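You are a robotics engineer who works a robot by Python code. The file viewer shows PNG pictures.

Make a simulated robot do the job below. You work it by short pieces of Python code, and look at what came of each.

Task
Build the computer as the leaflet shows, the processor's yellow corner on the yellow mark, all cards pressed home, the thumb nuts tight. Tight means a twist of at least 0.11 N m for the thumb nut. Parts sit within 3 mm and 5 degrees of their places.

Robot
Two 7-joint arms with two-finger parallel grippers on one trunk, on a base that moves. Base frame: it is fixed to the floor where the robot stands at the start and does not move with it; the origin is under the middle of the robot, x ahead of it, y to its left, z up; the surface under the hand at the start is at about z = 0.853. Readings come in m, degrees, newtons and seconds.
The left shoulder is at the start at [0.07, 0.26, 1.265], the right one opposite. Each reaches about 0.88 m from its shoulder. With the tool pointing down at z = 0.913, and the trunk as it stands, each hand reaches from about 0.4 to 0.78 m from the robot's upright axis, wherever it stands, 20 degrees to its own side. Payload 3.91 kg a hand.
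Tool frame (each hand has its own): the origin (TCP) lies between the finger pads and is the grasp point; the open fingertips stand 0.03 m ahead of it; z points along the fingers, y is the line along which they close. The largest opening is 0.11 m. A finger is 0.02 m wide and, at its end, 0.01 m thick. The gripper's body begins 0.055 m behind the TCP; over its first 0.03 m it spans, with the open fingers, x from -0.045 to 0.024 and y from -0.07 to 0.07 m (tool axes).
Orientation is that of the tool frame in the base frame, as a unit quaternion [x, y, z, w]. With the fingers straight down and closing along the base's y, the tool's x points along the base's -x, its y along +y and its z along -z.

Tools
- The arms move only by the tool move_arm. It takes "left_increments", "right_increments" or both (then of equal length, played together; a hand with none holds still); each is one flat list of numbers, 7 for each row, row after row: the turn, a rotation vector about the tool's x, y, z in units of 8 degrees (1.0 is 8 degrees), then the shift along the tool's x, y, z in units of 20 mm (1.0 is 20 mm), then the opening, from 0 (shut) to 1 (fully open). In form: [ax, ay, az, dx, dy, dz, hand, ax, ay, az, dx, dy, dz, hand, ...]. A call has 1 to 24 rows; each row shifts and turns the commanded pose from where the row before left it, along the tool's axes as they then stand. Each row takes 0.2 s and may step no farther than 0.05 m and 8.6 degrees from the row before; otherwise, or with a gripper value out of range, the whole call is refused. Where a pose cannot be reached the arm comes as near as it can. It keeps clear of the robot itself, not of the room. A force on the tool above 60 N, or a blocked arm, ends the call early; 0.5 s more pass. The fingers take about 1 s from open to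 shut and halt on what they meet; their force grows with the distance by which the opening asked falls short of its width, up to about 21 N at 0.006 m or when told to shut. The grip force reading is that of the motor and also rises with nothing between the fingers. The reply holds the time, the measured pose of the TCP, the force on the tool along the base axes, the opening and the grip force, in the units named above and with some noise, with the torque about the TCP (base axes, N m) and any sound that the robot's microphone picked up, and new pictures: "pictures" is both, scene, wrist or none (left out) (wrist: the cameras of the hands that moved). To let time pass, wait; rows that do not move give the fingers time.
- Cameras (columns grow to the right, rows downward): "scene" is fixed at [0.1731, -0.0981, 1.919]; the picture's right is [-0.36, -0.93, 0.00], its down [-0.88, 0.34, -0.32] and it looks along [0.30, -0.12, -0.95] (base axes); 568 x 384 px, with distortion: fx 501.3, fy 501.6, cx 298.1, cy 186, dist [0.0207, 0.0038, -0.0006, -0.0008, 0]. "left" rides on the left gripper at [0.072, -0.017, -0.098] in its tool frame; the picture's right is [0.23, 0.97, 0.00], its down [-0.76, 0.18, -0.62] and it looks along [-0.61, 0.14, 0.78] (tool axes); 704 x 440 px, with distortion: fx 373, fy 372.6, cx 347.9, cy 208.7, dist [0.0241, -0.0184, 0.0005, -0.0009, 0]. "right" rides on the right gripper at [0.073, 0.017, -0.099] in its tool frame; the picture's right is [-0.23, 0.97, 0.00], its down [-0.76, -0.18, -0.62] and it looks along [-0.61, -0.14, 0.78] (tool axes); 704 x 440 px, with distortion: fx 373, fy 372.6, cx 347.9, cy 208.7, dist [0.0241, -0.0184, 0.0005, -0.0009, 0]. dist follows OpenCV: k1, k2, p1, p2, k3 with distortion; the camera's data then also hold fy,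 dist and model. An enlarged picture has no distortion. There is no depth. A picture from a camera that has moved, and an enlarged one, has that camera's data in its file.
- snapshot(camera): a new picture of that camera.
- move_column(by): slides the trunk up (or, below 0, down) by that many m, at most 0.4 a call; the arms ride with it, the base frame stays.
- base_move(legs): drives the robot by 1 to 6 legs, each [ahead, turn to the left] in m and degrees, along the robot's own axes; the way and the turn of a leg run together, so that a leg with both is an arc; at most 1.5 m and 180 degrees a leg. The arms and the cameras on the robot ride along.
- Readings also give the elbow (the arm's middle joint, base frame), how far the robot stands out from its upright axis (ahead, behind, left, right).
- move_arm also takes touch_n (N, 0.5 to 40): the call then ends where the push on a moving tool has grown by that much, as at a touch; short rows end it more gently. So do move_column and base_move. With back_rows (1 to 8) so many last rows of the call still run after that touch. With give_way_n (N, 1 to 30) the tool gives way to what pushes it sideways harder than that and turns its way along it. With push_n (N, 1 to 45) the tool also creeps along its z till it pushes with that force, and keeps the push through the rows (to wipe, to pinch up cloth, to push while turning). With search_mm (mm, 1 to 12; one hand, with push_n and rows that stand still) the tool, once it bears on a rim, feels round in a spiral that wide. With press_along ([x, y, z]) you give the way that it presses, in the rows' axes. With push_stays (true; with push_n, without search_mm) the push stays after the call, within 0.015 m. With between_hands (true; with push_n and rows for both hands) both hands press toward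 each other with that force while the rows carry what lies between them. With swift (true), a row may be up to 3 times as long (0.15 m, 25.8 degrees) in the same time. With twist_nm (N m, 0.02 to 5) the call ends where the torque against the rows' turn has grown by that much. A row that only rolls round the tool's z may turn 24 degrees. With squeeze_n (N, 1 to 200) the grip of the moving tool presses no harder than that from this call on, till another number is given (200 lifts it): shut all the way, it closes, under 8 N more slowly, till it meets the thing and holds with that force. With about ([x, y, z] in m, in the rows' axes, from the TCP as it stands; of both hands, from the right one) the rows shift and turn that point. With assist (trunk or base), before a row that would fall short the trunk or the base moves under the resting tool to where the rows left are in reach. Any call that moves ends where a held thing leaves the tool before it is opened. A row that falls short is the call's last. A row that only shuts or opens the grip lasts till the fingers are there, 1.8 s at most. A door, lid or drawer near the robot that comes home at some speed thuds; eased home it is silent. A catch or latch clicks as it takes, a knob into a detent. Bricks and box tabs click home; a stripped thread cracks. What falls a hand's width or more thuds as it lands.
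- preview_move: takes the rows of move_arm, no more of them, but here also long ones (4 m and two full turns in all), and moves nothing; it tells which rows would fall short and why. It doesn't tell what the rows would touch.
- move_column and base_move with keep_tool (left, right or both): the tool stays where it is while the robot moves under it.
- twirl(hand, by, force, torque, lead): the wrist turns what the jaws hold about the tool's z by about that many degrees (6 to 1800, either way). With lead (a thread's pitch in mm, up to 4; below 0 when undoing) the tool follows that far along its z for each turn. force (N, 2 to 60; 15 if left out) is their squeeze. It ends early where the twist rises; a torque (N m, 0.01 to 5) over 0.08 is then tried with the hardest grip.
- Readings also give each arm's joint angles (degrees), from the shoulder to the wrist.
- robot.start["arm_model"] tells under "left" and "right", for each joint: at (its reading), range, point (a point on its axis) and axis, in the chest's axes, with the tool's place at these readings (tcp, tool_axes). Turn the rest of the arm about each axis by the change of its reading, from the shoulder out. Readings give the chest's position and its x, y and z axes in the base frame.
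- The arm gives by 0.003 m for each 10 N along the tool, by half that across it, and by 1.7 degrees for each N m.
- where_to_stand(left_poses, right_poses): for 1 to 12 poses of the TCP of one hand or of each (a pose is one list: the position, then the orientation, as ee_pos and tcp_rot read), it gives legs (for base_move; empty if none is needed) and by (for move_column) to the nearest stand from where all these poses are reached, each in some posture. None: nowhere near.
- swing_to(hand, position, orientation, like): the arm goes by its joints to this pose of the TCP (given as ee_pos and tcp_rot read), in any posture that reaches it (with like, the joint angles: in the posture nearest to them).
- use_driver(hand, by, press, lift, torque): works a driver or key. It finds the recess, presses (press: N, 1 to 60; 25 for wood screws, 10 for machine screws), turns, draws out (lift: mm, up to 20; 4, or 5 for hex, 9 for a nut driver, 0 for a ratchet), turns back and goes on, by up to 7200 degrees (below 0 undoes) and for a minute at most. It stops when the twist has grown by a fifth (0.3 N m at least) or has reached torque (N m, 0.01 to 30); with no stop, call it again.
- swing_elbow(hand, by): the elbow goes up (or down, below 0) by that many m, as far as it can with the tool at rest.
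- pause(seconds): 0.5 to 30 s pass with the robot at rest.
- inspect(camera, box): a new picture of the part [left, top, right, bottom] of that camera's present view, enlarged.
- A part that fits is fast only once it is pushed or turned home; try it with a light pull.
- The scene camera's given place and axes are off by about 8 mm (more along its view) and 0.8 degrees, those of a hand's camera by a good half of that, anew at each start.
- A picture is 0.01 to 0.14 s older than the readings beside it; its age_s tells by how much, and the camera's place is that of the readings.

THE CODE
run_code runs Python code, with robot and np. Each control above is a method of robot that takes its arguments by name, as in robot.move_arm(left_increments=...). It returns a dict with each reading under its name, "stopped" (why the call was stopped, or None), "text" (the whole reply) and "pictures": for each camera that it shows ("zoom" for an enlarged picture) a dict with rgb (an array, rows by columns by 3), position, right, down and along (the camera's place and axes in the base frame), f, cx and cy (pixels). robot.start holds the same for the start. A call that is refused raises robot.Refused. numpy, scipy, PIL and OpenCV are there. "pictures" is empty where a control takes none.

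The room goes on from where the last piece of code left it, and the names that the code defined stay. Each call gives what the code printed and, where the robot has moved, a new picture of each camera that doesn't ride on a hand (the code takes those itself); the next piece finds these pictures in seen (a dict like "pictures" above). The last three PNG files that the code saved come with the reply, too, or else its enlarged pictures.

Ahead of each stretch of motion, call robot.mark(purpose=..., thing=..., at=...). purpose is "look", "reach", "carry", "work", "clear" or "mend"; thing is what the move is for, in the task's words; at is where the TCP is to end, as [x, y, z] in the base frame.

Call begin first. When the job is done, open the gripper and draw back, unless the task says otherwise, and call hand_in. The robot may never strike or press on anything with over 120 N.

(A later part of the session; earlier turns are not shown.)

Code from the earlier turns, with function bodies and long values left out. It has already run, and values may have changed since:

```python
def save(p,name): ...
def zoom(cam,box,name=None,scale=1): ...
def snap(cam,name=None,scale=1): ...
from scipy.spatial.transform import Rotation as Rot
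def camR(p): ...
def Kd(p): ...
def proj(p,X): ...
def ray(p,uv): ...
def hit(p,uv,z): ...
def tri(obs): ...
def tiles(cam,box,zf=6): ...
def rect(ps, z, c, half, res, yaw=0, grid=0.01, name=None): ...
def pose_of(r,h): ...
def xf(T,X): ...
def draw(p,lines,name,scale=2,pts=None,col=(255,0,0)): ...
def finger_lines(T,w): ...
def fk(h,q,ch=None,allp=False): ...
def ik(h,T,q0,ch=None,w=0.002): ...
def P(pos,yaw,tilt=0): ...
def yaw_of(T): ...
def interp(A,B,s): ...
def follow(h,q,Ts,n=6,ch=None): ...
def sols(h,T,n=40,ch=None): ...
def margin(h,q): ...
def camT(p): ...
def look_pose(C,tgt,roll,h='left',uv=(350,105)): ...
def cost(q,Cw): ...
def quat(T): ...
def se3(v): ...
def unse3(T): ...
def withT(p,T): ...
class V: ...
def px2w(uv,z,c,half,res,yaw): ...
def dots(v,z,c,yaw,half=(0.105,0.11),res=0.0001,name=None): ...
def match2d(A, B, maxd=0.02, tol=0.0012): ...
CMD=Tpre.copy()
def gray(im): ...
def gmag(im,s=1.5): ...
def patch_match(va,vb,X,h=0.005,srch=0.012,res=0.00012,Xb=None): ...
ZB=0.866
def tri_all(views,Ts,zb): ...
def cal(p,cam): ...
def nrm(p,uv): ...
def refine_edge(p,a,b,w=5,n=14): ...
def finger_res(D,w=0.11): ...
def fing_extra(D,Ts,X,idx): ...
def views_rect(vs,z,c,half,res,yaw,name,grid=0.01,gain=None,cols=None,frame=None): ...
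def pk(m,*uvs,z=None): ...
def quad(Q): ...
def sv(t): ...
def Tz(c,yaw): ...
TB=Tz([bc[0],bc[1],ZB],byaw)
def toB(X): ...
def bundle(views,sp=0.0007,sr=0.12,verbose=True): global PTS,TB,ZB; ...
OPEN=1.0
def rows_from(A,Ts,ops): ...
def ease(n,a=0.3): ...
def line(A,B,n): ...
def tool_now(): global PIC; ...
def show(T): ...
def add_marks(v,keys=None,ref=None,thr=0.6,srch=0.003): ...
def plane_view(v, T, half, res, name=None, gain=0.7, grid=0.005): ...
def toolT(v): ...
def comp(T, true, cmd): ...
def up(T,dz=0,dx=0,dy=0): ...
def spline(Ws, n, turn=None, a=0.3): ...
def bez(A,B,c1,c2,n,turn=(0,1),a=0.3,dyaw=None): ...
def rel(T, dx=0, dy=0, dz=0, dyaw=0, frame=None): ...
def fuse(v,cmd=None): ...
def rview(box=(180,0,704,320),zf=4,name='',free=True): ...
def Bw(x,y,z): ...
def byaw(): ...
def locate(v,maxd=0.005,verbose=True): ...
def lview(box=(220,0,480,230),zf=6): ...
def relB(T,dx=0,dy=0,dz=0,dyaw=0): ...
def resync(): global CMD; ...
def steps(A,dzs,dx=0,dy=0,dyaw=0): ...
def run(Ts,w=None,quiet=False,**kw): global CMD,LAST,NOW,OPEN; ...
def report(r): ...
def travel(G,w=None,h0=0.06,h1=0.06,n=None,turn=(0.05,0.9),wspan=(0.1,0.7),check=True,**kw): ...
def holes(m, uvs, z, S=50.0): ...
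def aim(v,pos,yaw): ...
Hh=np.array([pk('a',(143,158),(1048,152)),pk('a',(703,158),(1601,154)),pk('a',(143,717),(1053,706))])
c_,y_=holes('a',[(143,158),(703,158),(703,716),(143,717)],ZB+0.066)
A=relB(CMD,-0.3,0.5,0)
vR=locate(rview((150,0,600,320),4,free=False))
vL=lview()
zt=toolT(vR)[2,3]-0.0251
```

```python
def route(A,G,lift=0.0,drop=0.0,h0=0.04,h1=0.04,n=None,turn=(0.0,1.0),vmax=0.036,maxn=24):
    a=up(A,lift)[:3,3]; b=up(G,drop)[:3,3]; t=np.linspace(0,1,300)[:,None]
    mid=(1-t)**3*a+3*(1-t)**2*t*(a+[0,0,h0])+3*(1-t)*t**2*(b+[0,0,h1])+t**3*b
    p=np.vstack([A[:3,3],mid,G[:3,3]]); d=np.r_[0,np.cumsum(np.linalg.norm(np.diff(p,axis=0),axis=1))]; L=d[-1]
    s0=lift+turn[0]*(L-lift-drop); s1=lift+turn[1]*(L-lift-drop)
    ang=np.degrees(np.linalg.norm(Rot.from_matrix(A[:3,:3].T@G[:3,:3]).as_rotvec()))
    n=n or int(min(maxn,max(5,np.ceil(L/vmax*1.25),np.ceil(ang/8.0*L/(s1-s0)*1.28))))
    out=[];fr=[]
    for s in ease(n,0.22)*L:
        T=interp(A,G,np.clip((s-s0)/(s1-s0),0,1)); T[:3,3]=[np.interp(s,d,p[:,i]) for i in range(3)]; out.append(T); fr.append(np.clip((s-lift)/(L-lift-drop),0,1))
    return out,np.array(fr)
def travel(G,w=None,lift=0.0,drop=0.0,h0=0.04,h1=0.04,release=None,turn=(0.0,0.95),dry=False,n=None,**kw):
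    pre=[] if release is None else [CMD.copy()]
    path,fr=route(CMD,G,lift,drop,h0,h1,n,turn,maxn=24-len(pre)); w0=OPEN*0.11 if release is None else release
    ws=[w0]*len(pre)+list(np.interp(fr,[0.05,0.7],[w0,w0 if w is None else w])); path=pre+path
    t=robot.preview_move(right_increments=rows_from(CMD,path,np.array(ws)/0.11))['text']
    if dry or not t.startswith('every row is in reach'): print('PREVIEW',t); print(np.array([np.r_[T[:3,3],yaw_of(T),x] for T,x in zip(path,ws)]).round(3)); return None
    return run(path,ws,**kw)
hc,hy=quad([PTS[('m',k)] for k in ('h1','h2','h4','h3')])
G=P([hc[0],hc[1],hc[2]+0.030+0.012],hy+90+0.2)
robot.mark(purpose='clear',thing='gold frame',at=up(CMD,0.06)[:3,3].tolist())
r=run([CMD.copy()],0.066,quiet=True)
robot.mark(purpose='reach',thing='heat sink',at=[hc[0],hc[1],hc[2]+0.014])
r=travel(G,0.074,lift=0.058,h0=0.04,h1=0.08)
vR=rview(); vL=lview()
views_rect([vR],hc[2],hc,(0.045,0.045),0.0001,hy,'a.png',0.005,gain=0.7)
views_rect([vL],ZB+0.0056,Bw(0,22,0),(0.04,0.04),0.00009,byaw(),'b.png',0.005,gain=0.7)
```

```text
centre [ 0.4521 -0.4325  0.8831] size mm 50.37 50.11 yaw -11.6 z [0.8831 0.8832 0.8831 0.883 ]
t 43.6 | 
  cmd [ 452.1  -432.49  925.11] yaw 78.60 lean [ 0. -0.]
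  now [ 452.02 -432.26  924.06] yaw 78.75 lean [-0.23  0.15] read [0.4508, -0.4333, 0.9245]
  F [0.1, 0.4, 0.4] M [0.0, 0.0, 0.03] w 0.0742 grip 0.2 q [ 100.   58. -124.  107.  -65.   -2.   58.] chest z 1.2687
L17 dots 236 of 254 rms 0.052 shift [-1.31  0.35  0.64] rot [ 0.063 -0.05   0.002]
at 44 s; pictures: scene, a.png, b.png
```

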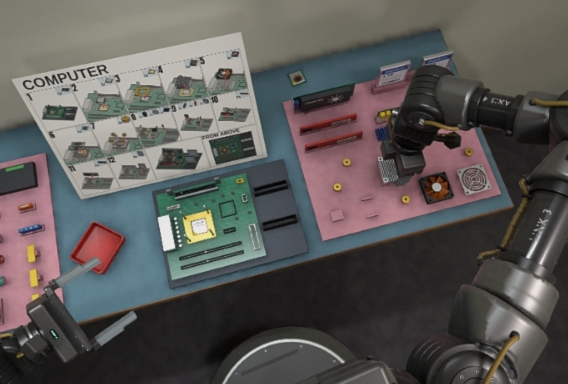

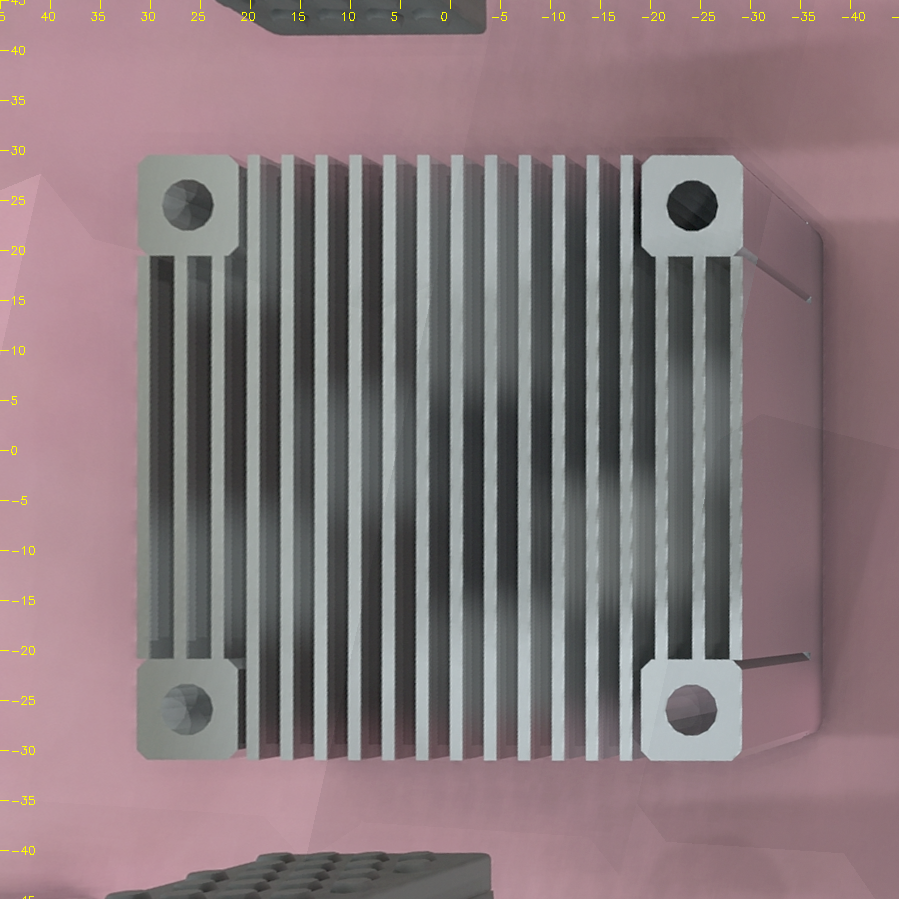

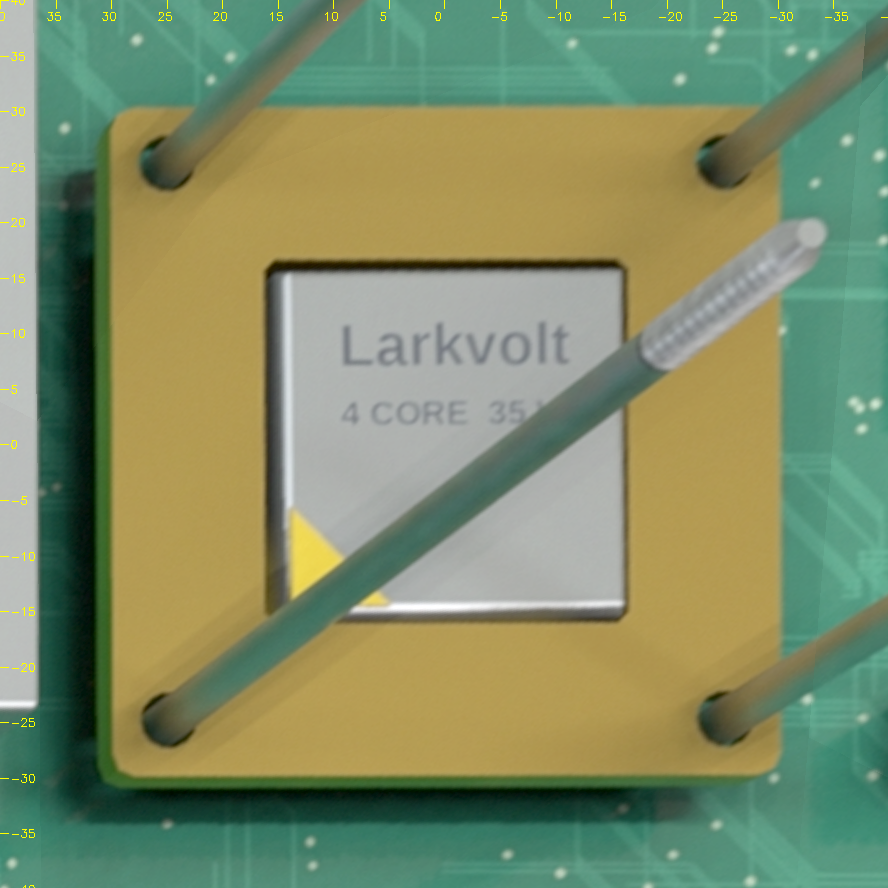

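```python
c_,y_=holes('a',[(188,205),(692,206),(691,710),(187,709)],hc[2])
G=aim(vR,c_+[0,0,0.030-0.017],y_+90)
r=run(line(CMD,G,5)+[G],w=[0.074,0.072,0.070,0.068,0.066,0.0],squeeze_n=200)
print(r['right_gripper_width'])
if 0.055<r['right_gripper_width']<0.062:
    G=P(Bw(0,22,58+6+30+13),byaw()+90+0.17)
    robot.mark(purpose='carry',thing='heat sink',at=Bw(0,22,50).tolist())
    r=travel(G,None,lift=0.02,h0=0.12,h1=0.04)
    vR=locate(rview((120,0,640,320),4)); vL=lview((220,0,480,230))
    print('tool in board',toB(toolT(vR)[:3,3])*1000, show(toolT(vR)))
    zt=toolT(vR)[2,3]-0.013
    views_rect([vR,vL],zt,Bw(0,22,0),(0.04,0.04),0.00009,byaw(),'a.png',0.005,gain=0.7); print(zt-ZB)
    zoom('left',[270,20,400,150],'b.png',1.8)
```

```text
centre [ 0.4513 -0.4319  0.8842] size mm 50.0 50.0 yaw -11.72 z [0.8842 0.8842 0.8842 0.8842]
t 45.8 | 
  cmd [ 452.   -431.52  897.66] yaw 78.13 lean [ 0.23 -0.15]
  now [ 451.37 -431.35  898.86] yaw 77.81 lean [ 0.25 -0.07] read [0.4518, -0.4312, 0.8995]
  F [0.2, -0.2, 1.7] M [0.01, -0.01, 0.0] w 0.0593 grip 21.0 q [  96.   58. -124.  105.  -62.   -4.   58.] chest z 1.2687
0.0593
t 49.9 | 
  cmd [486.65   5.71 975.95] yaw 83.40 lean [ 0. -0.]
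  now [487.81   7.03 977.64] yaw 83.12 lean [-0.12 -0.  ] read [0.4884, 0.0058, 0.9776]
  F [-0.6, -0.2, -1.2] M [-0.01, 0.01, 0.02] w 0.0593 grip 21.0 q [ 100.   -3. -111.   91.  -68.   10.  101.] chest z 1.2678
R19 dots 87 of 101 rms 0.038 shift [-0.62 -0.3   0.54] rot [ 0.001 -0.078 -0.096]
L19 dots 191 of 204 rms 0.05 shift [-1.29  0.42  0.61] rot [ 0.065 -0.044  0.004]
tool in board [  0.6687  21.948  108.6095] [487.31   5.58 977.56] yaw 83.03 lean [-0.04 -0.  ]
0.0956094521819314
at 50 s; pictures: scene, a.png, b.png
```

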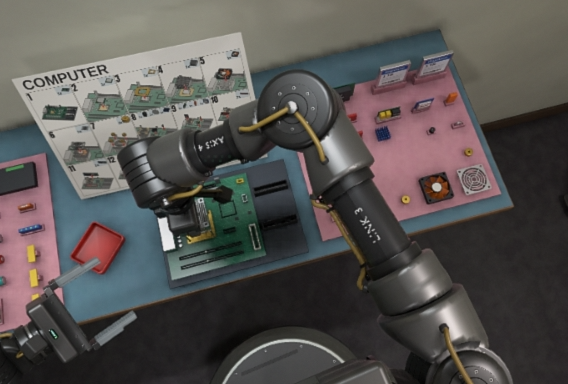

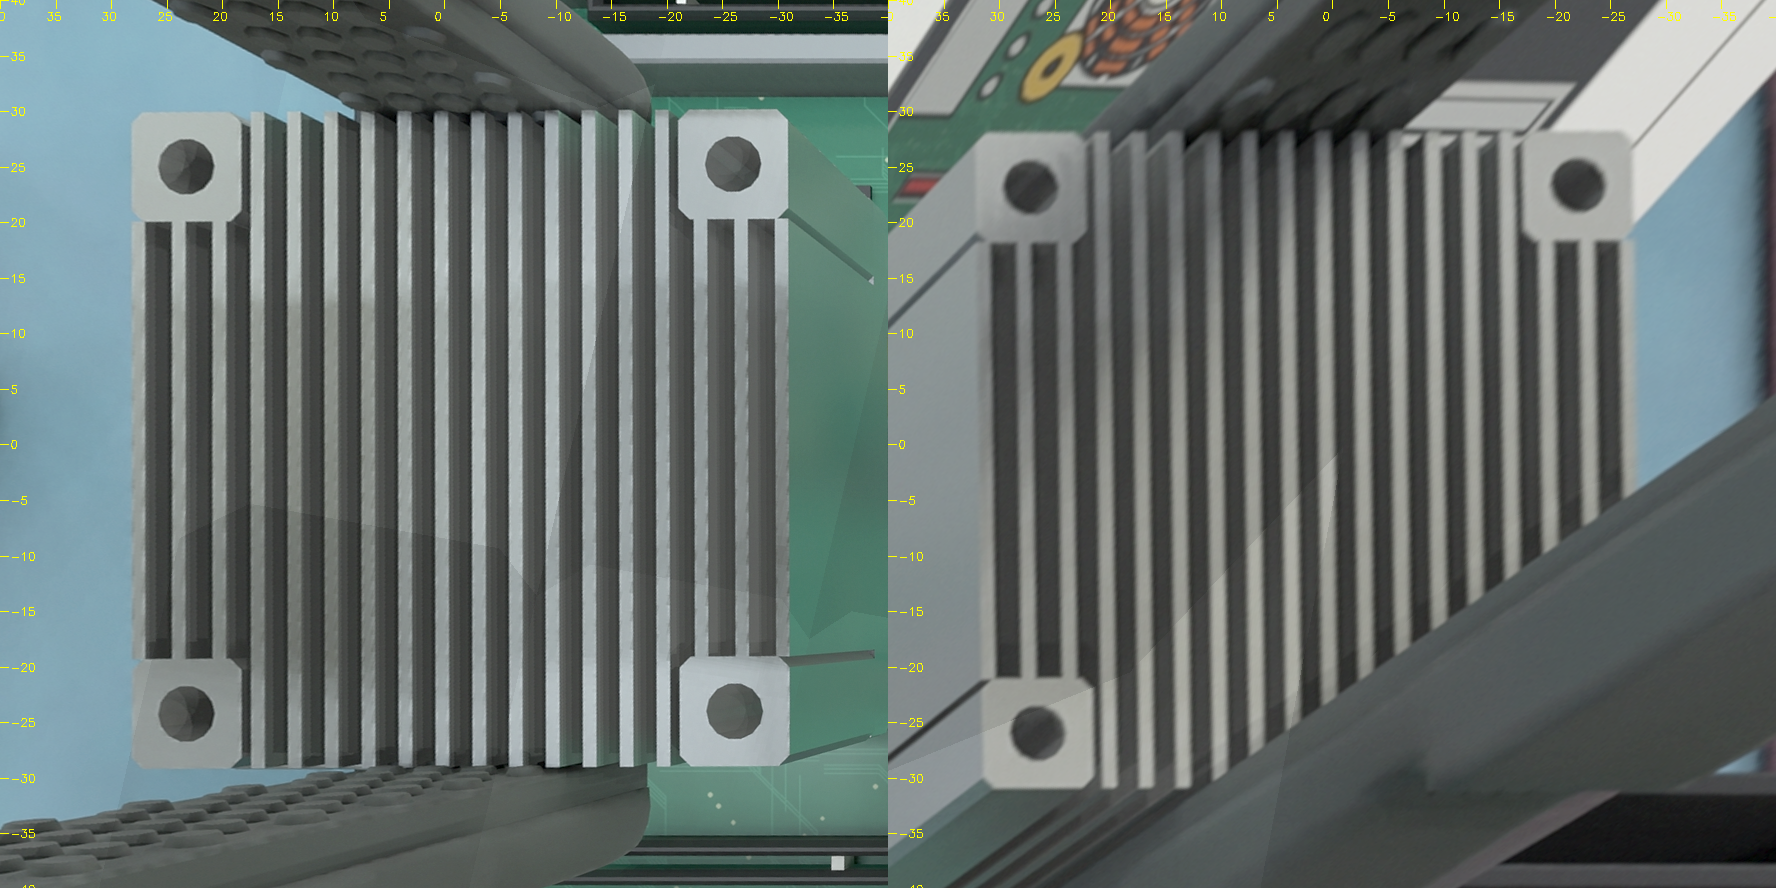

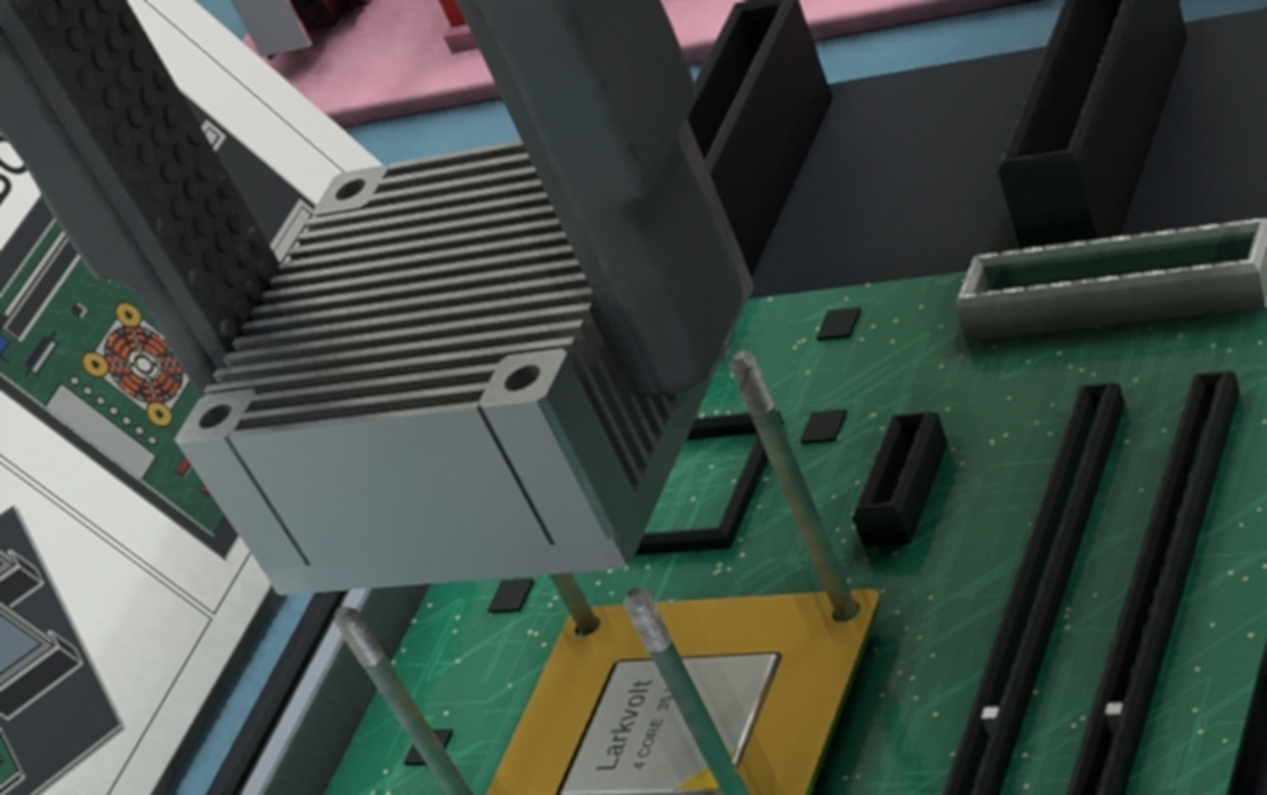

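```python
Hh=np.array([pk('a',(186,167),(1031,187)),pk('a',(733,164),(1579,185)),pk('a',(186,714),(1038,733))]); print(toB(Hh)*1000)
c_,y_=holes('a',[(186,167),(733,164),(734,711),(186,714)],zt); print(toB(c_)*1000,y_-byaw())
```

```text
[[ 25.5525  46.7609  93.894 ]
 [ 25.8256  -3.2002  93.845 ]
 [-24.4134  46.5116  94.1669]]
centre [0.4873 0.0054 0.9628] size mm 49.98 50.02 yaw -6.58 z [0.9628 0.9628 0.9628 0.9628]
[ 0.7244 21.7673 93.899 ] 0.1832809342658166
at 50 s; pictures: none, as the robot has not moved
```

```python
r=run(steps(CMD,[2.5,2.5,2.5,3,4]+[5]*7+[3,2,1.2,1,0.8,0.8,0.8,0.8],-0.6,0.33,-0.22),touch_n=7)
vR=locate(rview((120,0,640,320),4,free=False)); vL=lview()
print('tool in board',toB(toolT(vR)[:3,3])*1000, show(toolT(vR)))
zt=toolT(vR)[2,3]-0.0146
views_rect([vR,vL],zt,Bw(0,22,0),(0.04,0.04),0.00009,byaw(),'a.png',0.005,gain=0.7); print(zt-ZB)
```

```text
t 54.3 | 
  cmd [486.1    6.1  916.05] yaw 83.18 lean [ 0. -0.]
  now [486.59   6.93 918.76] yaw 83.00 lean [0.07 0.02] read [0.4879, 0.0074, 0.9183]
  F [-0.5, 1.0, 2.7] M [-0.04, -0.04, -0.02] w 0.0593 grip 20.8 q [  94.   -4. -115.   87.  -65.    5.   98.] chest z 1.2674
R20 dots 101 of 109 rms 0.039 shift [-1.1  -1.36 -0.48] rot [-0.019  0.012 -0.011]
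L20 dots 174 of 190 rms 0.047 shift [-1.35  0.35  0.64] rot [ 0.059 -0.053 -0.   ]
tool in board [-0.1433 22.1834 48.9337] [486.53   5.9  917.88] yaw 82.99 lean [0.06 0.01]
0.034333658828189506
at 54 s; pictures: scene, a.png
```

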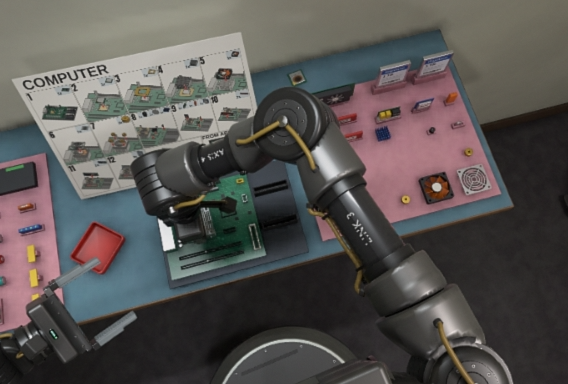

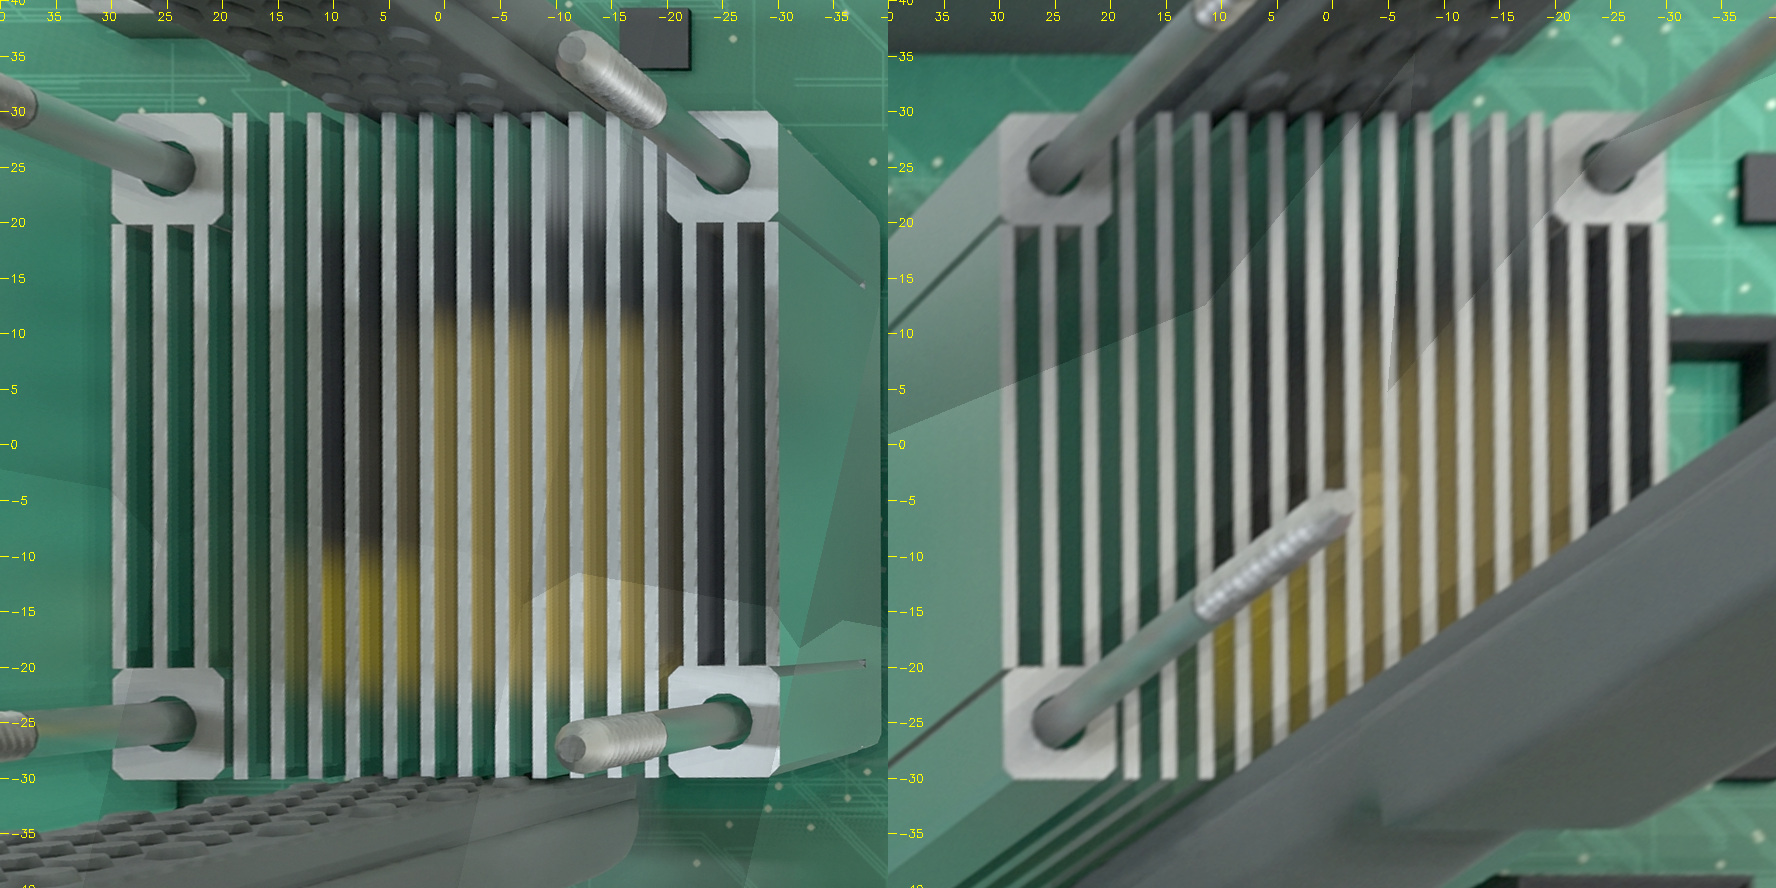

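```python
a1,a2=PTS[('m','a1')],PTS[('m','a2')]; print(a1,a2,PTS[('m','hub')])
fanc=(a1+a2)/2+TB[:3,0]*-0.025
G=P([fanc[0],fanc[1],fanc[2]+0.030+0.012],byaw()+90+0.2)
robot.mark(purpose='clear',thing='heat sink',at=up(CMD,0.04)[:3,3].tolist())
r=run([CMD.copy()],0.068,quiet=True)
robot.mark(purpose='reach',thing='fan',at=[fanc[0],fanc[1],fanc[2]+0.02])
r=travel(G,0.074,lift=0.042,h0=0.04,h1=0.09)
vR=rview(); vL=lview()
views_rect([vR],fanc[2],fanc,(0.045,0.045),0.0001,byaw(),'a.png',0.005,gain=0.6)
zoom('left',[270,60,400,190],'b.png',1.5)
```

```text
[ 0.4073 -0.4821  0.8702] [ 0.4013 -0.5309  0.8702] [ 0.3797 -0.504   0.8698]
t 60.4 | 
  cmd [ 379.47 -503.55  912.18] yaw 83.43 lean [ 0. -0.]
  now [ 381.47 -502.23  913.14] yaw 83.07 lean [-0.24  0.2 ] read [0.3805, -0.5035, 0.9135]
  F [-0.3, 0.2, -0.9] M [0.01, -0.02, -0.03] w 0.0736 grip 0.0 q [ 100.   74. -124.  112.  -67.   -6.   42.] chest z 1.2675
L22 dots 198 of 218 rms 0.048 shift [-1.37  0.3   0.6 ] rot [ 0.065 -0.053  0.005]
at 60 s; pictures: scene, a.png, b.png
```

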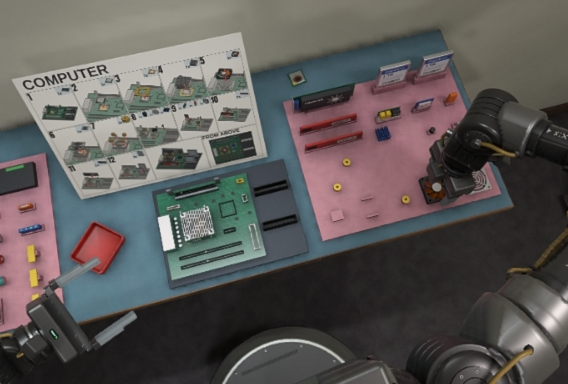

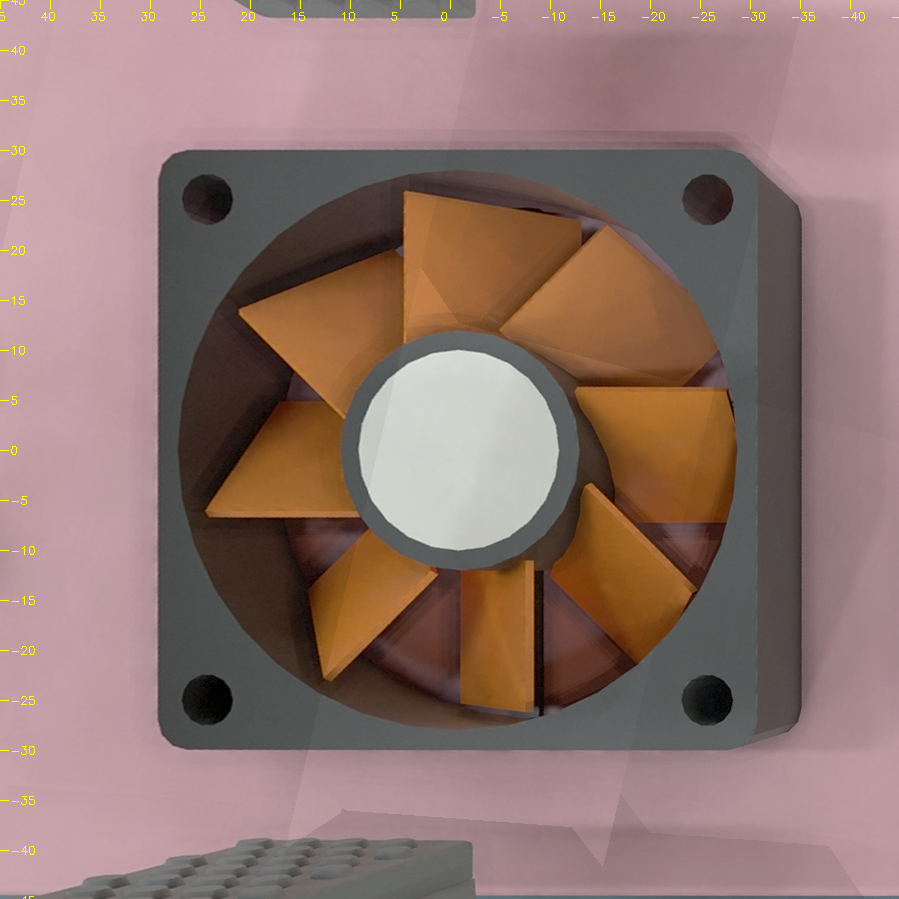

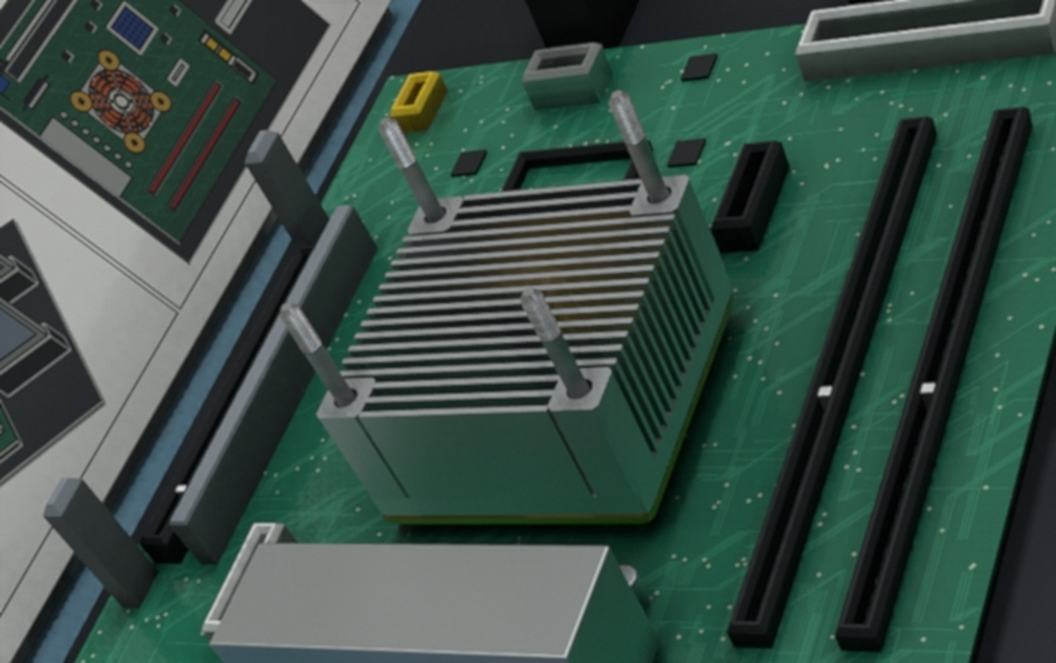

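```python
c_,y_=holes('a',[(207,199),(707,199),(707,699),(207,699)],fanc[2])
G=aim(vR,c_+[0,0,0.030-0.011],y_+90)
r=run(line(CMD,G,4)+[G],w=[0.074,0.071,0.068,0.066,0.0])
if 0.055<r['right_gripper_width']<0.062:
    G=P(Bw(0,22,58+5+15+19),byaw()+90+0.2)
    robot.mark(purpose='carry',thing='fan',at=Bw(0,22,68.5).tolist())
    r=travel(G,None,lift=0.015,h0=0.12,h1=0.04)
    vR=locate(rview((120,0,640,320),4)); vL=lview((220,0,480,230))
    print('tool in board',toB(toolT(vR)[:3,3])*1000, show(toolT(vR)))
    zt=toolT(vR)[2,3]-0.0195
    views_rect([vR,vL],zt,Bw(0,22,0),(0.04,0.04),0.00009,byaw(),'a.png',0.005,gain=0.55); print(zt-ZB)
```

```text
centre [ 0.3795 -0.5043  0.8702] size mm 50.0 50.0 yaw -6.77 z [0.8702 0.8702 0.8702 0.8702]
t 62.4 | 
  cmd [ 378.73 -504.45  888.4 ] yaw 83.59 lean [ 0.24 -0.2 ]
  now [ 379.72 -504.29  889.36] yaw 83.53 lean [0.06 0.11] read [0.3791, -0.5056, 0.8895]
  F [-0.1, -0.9, 0.5] M [0.03, -0.01, 0.02] w 0.0588 grip 20.3 q [  97.   73. -124.  110.  -63.   -7.   41.] chest z 1.2675
t 66.9 | 
  cmd [486.65   5.71 965.95] yaw 83.43 lean [ 0. -0.]
  now [487.43   6.4  966.76] yaw 83.39 lean [-0.04  0.14] read [0.4879, 0.0061, 0.9669]
  F [1.4, -0.8, -0.5] M [0.02, 0.05, 0.03] w 0.0588 grip 20.9 q [  98.   -3. -110.   90.  -69.    8.   99.] chest z 1.2714
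R24 dots 91 of 105 rms 0.038 shift [-0.15 -0.03 -0.18] rot [-0.141 -0.009  0.035]
L24 dots 157 of 172 rms 0.046 shift [-1.33  0.36  0.59] rot [ 0.065 -0.051  0.009]
tool in board [ 0.5384 22.0873 97.2201] [487.2    5.73 966.17] yaw 83.42 lean [-0.03  0.  ]
0.07772007438890927
at 67 s; pictures: scene, a.png
```

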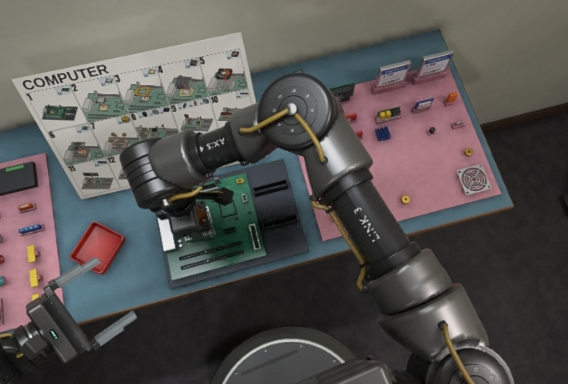

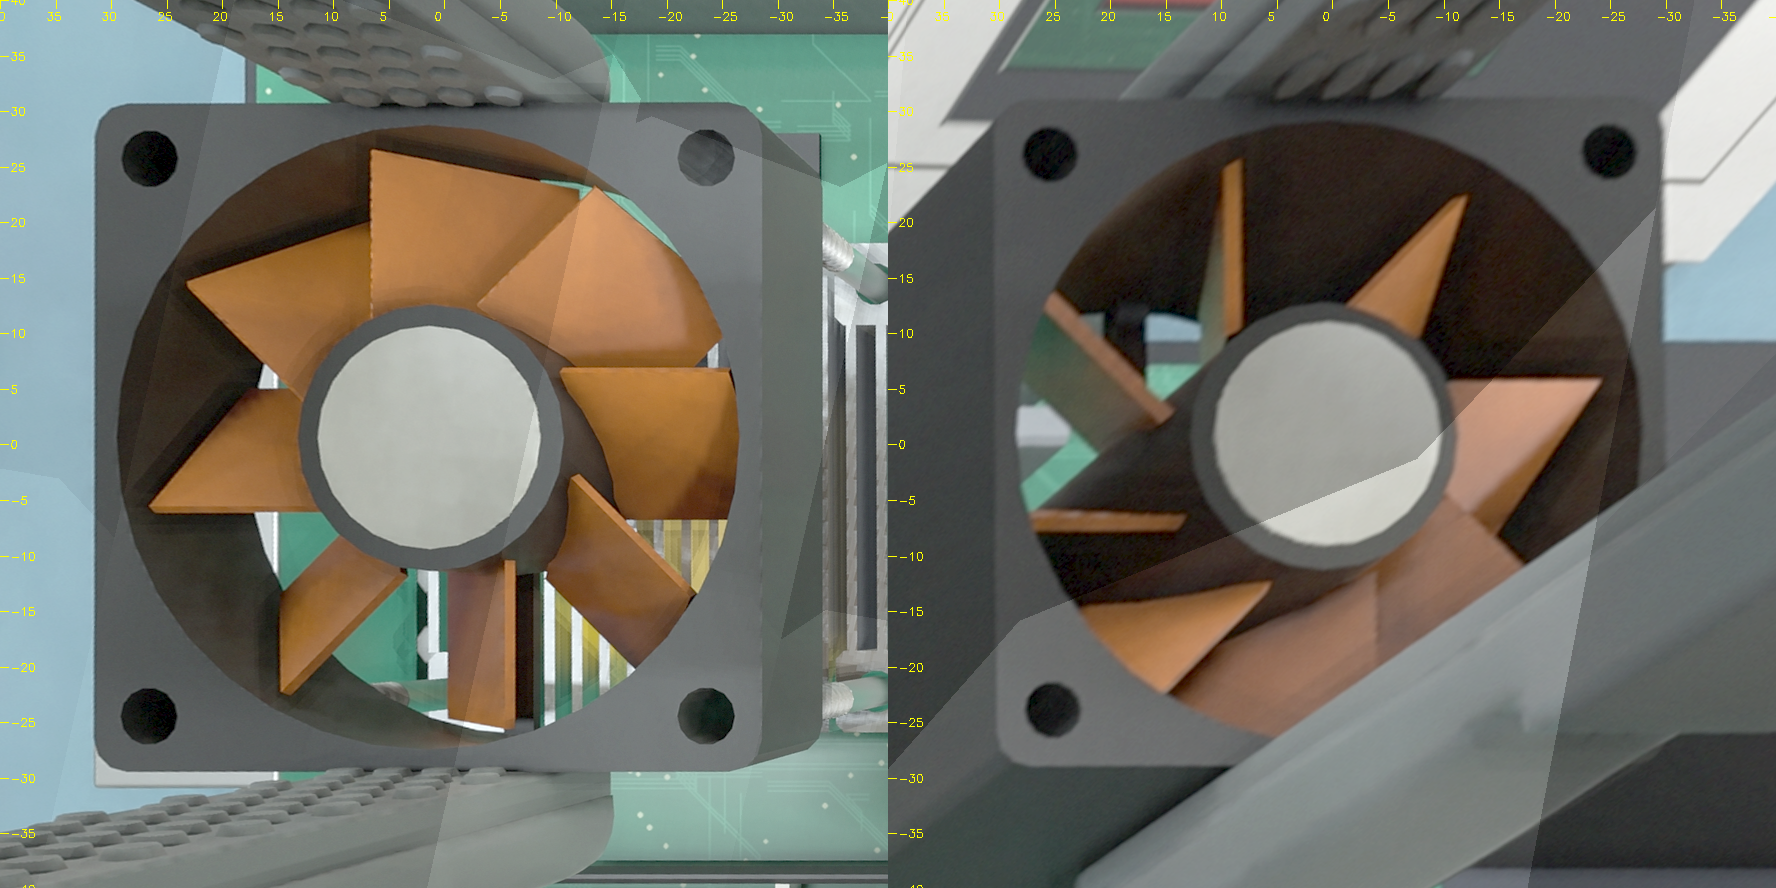

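```python
Hh=toB(np.array([pk('a',(150,158),(1050,154)),pk('a',(706,157),(1609,151)),pk('a',(149,716),(1053,710))]))*1000; print(Hh)
def plate_err(H):
    c=(H[1]+H[2])/2; yaw=np.degrees((np.arctan2(H[0,1]-H[2,1],H[0,0]-H[2,0])+np.arctan2(H[1,0]-H[0,0],H[0,1]-H[1,1]))/2); print('centre',c,'yaw',yaw); return c,yaw
c_,y_=plate_err(Hh)
D=c_[2]-15-34.6
r=run(steps(CMD,[2.5,2.5,2.5,3,4,4,4,D-24,1,0.8,0.8,0.8,0.8],-c_[0],22-c_[1],-y_),touch_n=5)
vR=locate(rview((120,0,640,320),4,free=False)); vL=lview()
print('tool in board',toB(toolT(vR)[:3,3])*1000, show(toolT(vR)))
zt=toolT(vR)[2,3]-0.0189
views_rect([vR,vL],zt,Bw(0,22,0),(0.04,0.04),0.00009,byaw(),'a.png',0.005,gain=0.55); print(zt-ZB)
```

```text
[[ 25.5715  48.0312  78.2245]
 [ 25.6101  -1.8605  78.398 ]
 [-24.4445  47.9711  78.3788]]
centre [ 0.5828 23.0553 78.3884] yaw 0.05659481749776901
t 69.9 | 
  cmd [485.95   4.73 934.46] yaw 83.38 lean [ 0. -0.]
  now [487.52   5.49 937.5 ] yaw 83.42 lean [0.04 0.07] read [0.4874, 0.0053, 0.9365]
  F [-0.9, -0.6, 2.8] M [-0.04, 0.04, 0.0] w 0.0588 grip 20.9 q [  94.   -3. -112.   88.  -68.    5.   98.] chest z 1.2715
R25 dots 97 of 109 rms 0.051 shift [-0.84 -0.65  0.44] rot [ 0.033 -0.005 -0.025]
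L25 dots 162 of 177 rms 0.048 shift [-1.39  0.37  0.63] rot [ 0.063 -0.055  0.005]
tool in board [ 0.0842 21.0321 68.2415] [486.62   4.73 937.19] yaw 83.40 lean [0.05 0.1 ]
0.04934152555545834
at 70 s; pictures: scene, a.png
```

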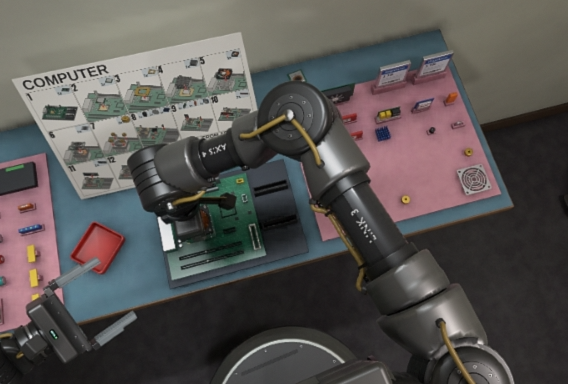

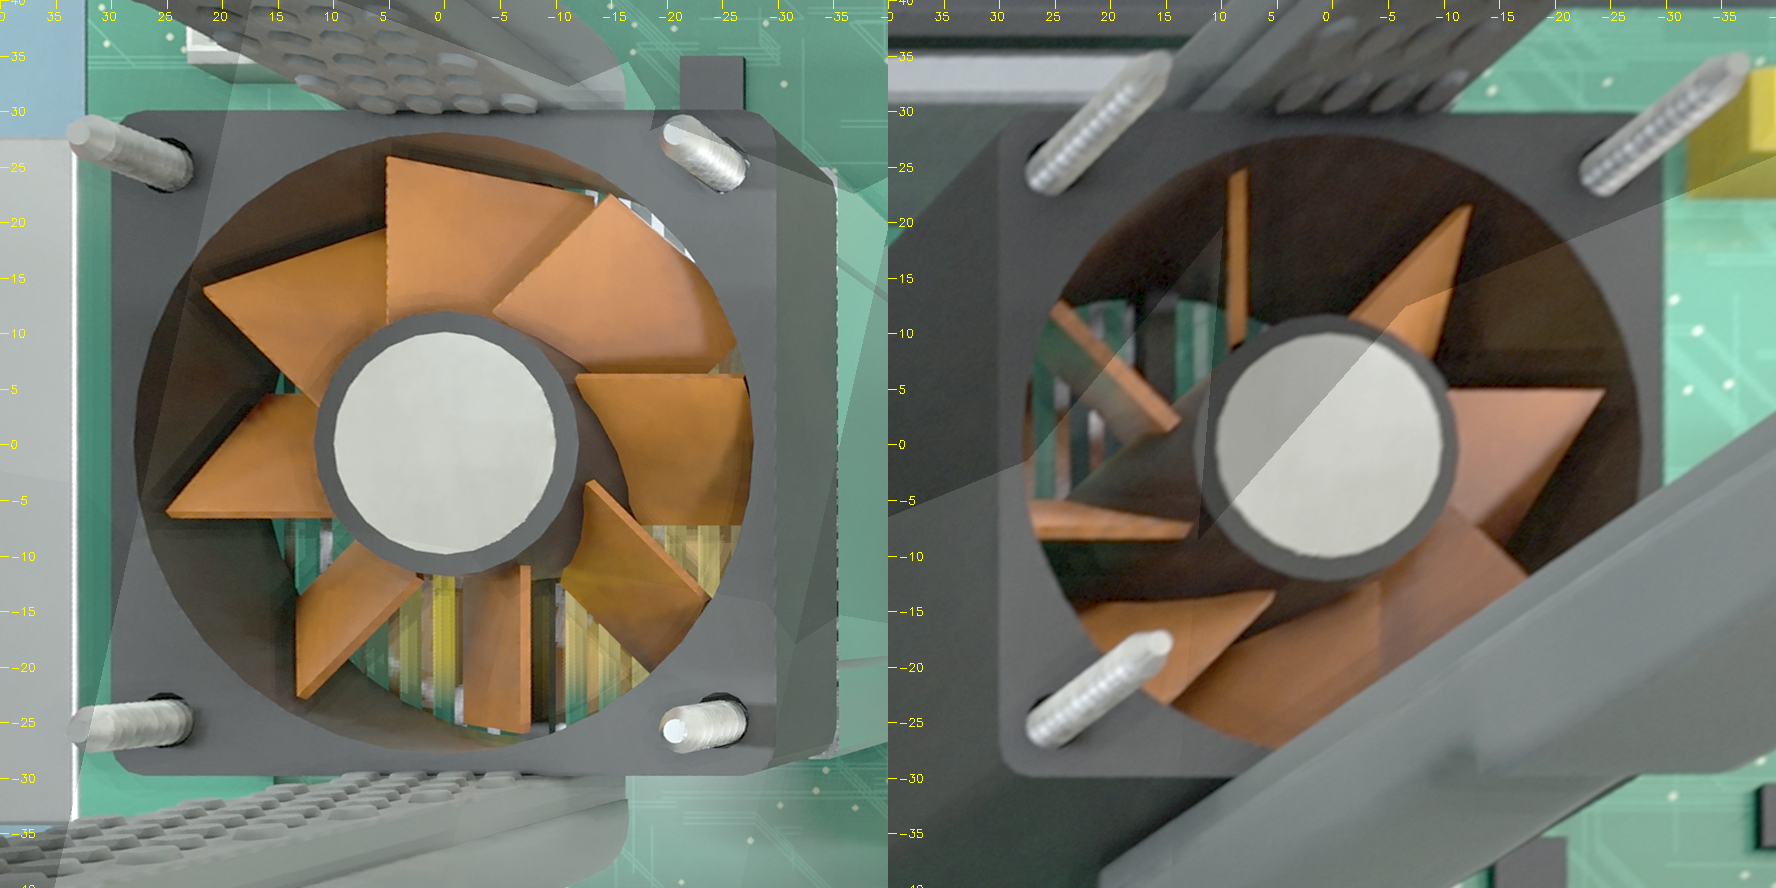

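```python
gc,gy=quad([PTS[('m',k)] for k in ('g1','g2','g4','g3')])
G=P([gc[0],gc[1],gc[2]+0.030+0.012],gy+90+0.2)
robot.mark(purpose='clear',thing='fan',at=up(CMD,0.03)[:3,3].tolist())
r=run([CMD.copy()],0.068,quiet=True)
robot.mark(purpose='reach',thing='fan grille',at=[gc[0],gc[1],gc[2]+0.027])
r=travel(G,0.073,lift=0.024,h0=0.04,h1=0.09)
vR=rview()
views_rect([vR],gc[2],gc,(0.045,0.045),0.0001,byaw(),'a.png',0.005,gain=0.8)
zoom('left',[270,60,400,190],'b.png',1.5)
```

```text
centre [ 0.3663 -0.5903  0.8646] size mm 50.11 49.82 yaw -6.65 z [0.8647 0.8647 0.8645 0.8645]
t 75.7 | 
  cmd [ 366.32 -590.26  906.58] yaw 83.55 lean [ 0. -0.]
  now [ 366.43 -589.25  907.86] yaw 83.50 lean [-0.24  0.14] read [0.3656, -0.5901, 0.9066]
  F [0.6, -0.5, -0.5] M [0.03, -0.02, 0.02] w 0.073 grip 0.1 q [ 104.   81. -127.  100.  -67.   -2.   24.] chest z 1.2643
at 76 s; pictures: scene, a.png, b.png
```

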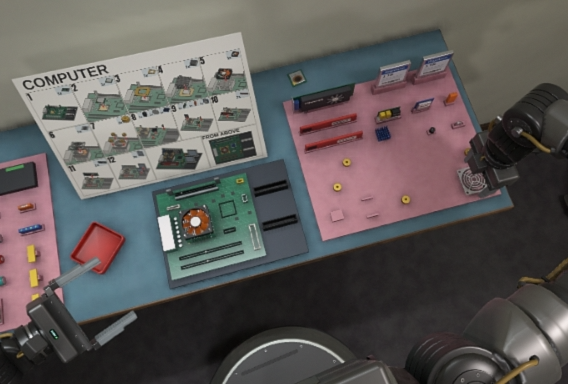

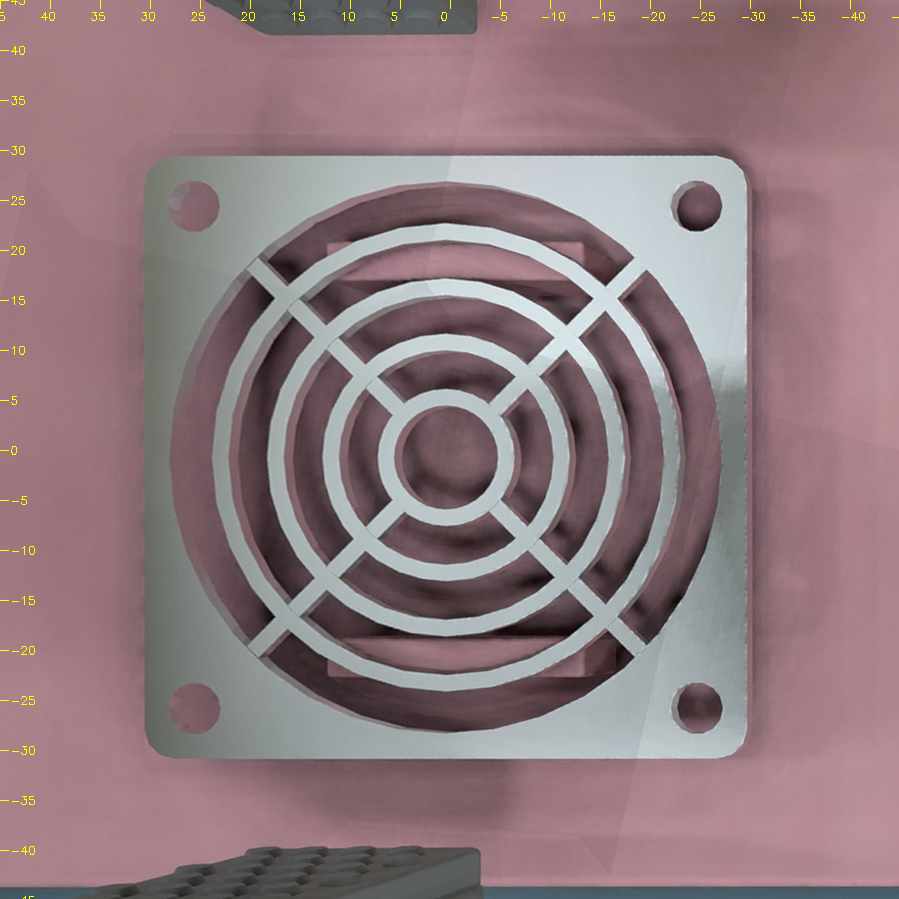

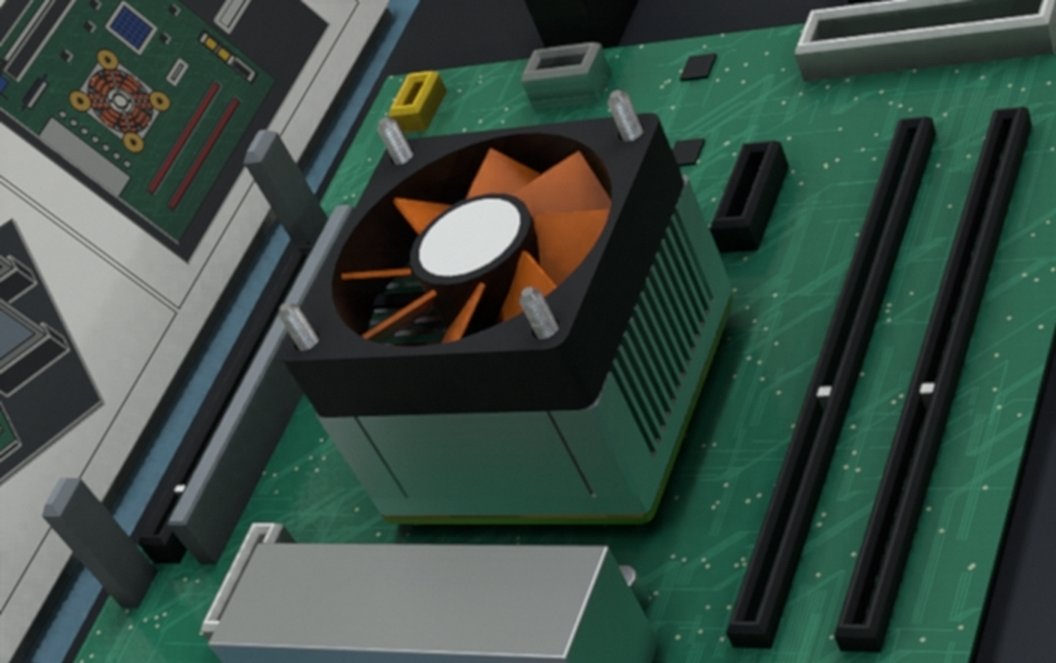

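```python
c_,y_=holes('a',[(194,206),(696,206),(696,708),(194,708)],gc[2])
G=aim(vR,c_+[0,0,0.030-0.0038],y_+90)
r=run(line(CMD,G,4)+[G],w=[0.073,0.071,0.068,0.066,0.0],squeeze_n=16)
vR=rview((200,60,520,260),5)
views_rect([vR],gc[2],gc,(0.045,0.045),0.0001,byaw(),'b.png',0.005,gain=0.8)
if 0.055<r['right_gripper_width']<0.062:
    G=P(Bw(0,21.7,58+5+1.5+26.5),byaw()+90+0.1)
    robot.mark(purpose='carry',thing='fan grille',at=Bw(0,22,78).tolist())
    r=travel(G,None,lift=0.015,h0=0.11,h1=0.05)
    vR=locate(rview((120,0,640,320),4)); vL=lview((220,0,480,230))
    print('tool in board',toB(toolT(vR)[:3,3])*1000, show(toolT(vR)))
    zt=toolT(vR)[2,3]-0.0265
    views_rect([vR,vL],zt,Bw(0,22,0),(0.04,0.04),0.00009,byaw(),'a.png',0.005,gain=0.8); print(zt-ZB)
```

```text
centre [ 0.3656 -0.59    0.8651] size mm 50.0 50.0 yaw -6.77 z [0.8651 0.8651 0.8651 0.8651]
t 77.6 | 
  cmd [ 365.94 -590.19  891.17] yaw 83.28 lean [ 0.24 -0.14]
  now [ 366.03 -589.49  892.43] yaw 82.90 lean [ 0.19 -0.13] read [0.3665, -0.5905, 0.8914]
  F [0.3, -0.4, 0.9] M [-0.04, 0.02, -0.01] w 0.0591 grip 14.2 q [ 102.   80. -128.   99.  -64.   -2.   25.] chest z 1.2643
t 82.7 | 
  cmd [486.62   5.41 959.95] yaw 83.33 lean [ 0. -0.]
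  now [488.63   4.72 960.56] yaw 82.99 lean [0.14 0.08] read [0.4876, 0.0055, 0.9608]
  F [0.6, 0.0, -0.9] M [0.02, -0.02, 0.02] w 0.0591 grip 14.1 q [  98.   -3. -112.   90.  -68.    8.  100.] chest z 1.2669
R29 dots 103 of 115 rms 0.04 shift [-0.06 -0.5  -0.6 ] rot [-0.004  0.026 -0.032]
L29 dots 155 of 168 rms 0.045 shift [-1.31  0.33  0.63] rot [ 0.065 -0.051  0.008]
tool in board [ 0.7429 21.2189 90.8827] [487.3    4.84 959.83] yaw 82.96 lean [0.12 0.07]
0.06438268064214492
at 83 s; pictures: scene, b.png, a.png
```

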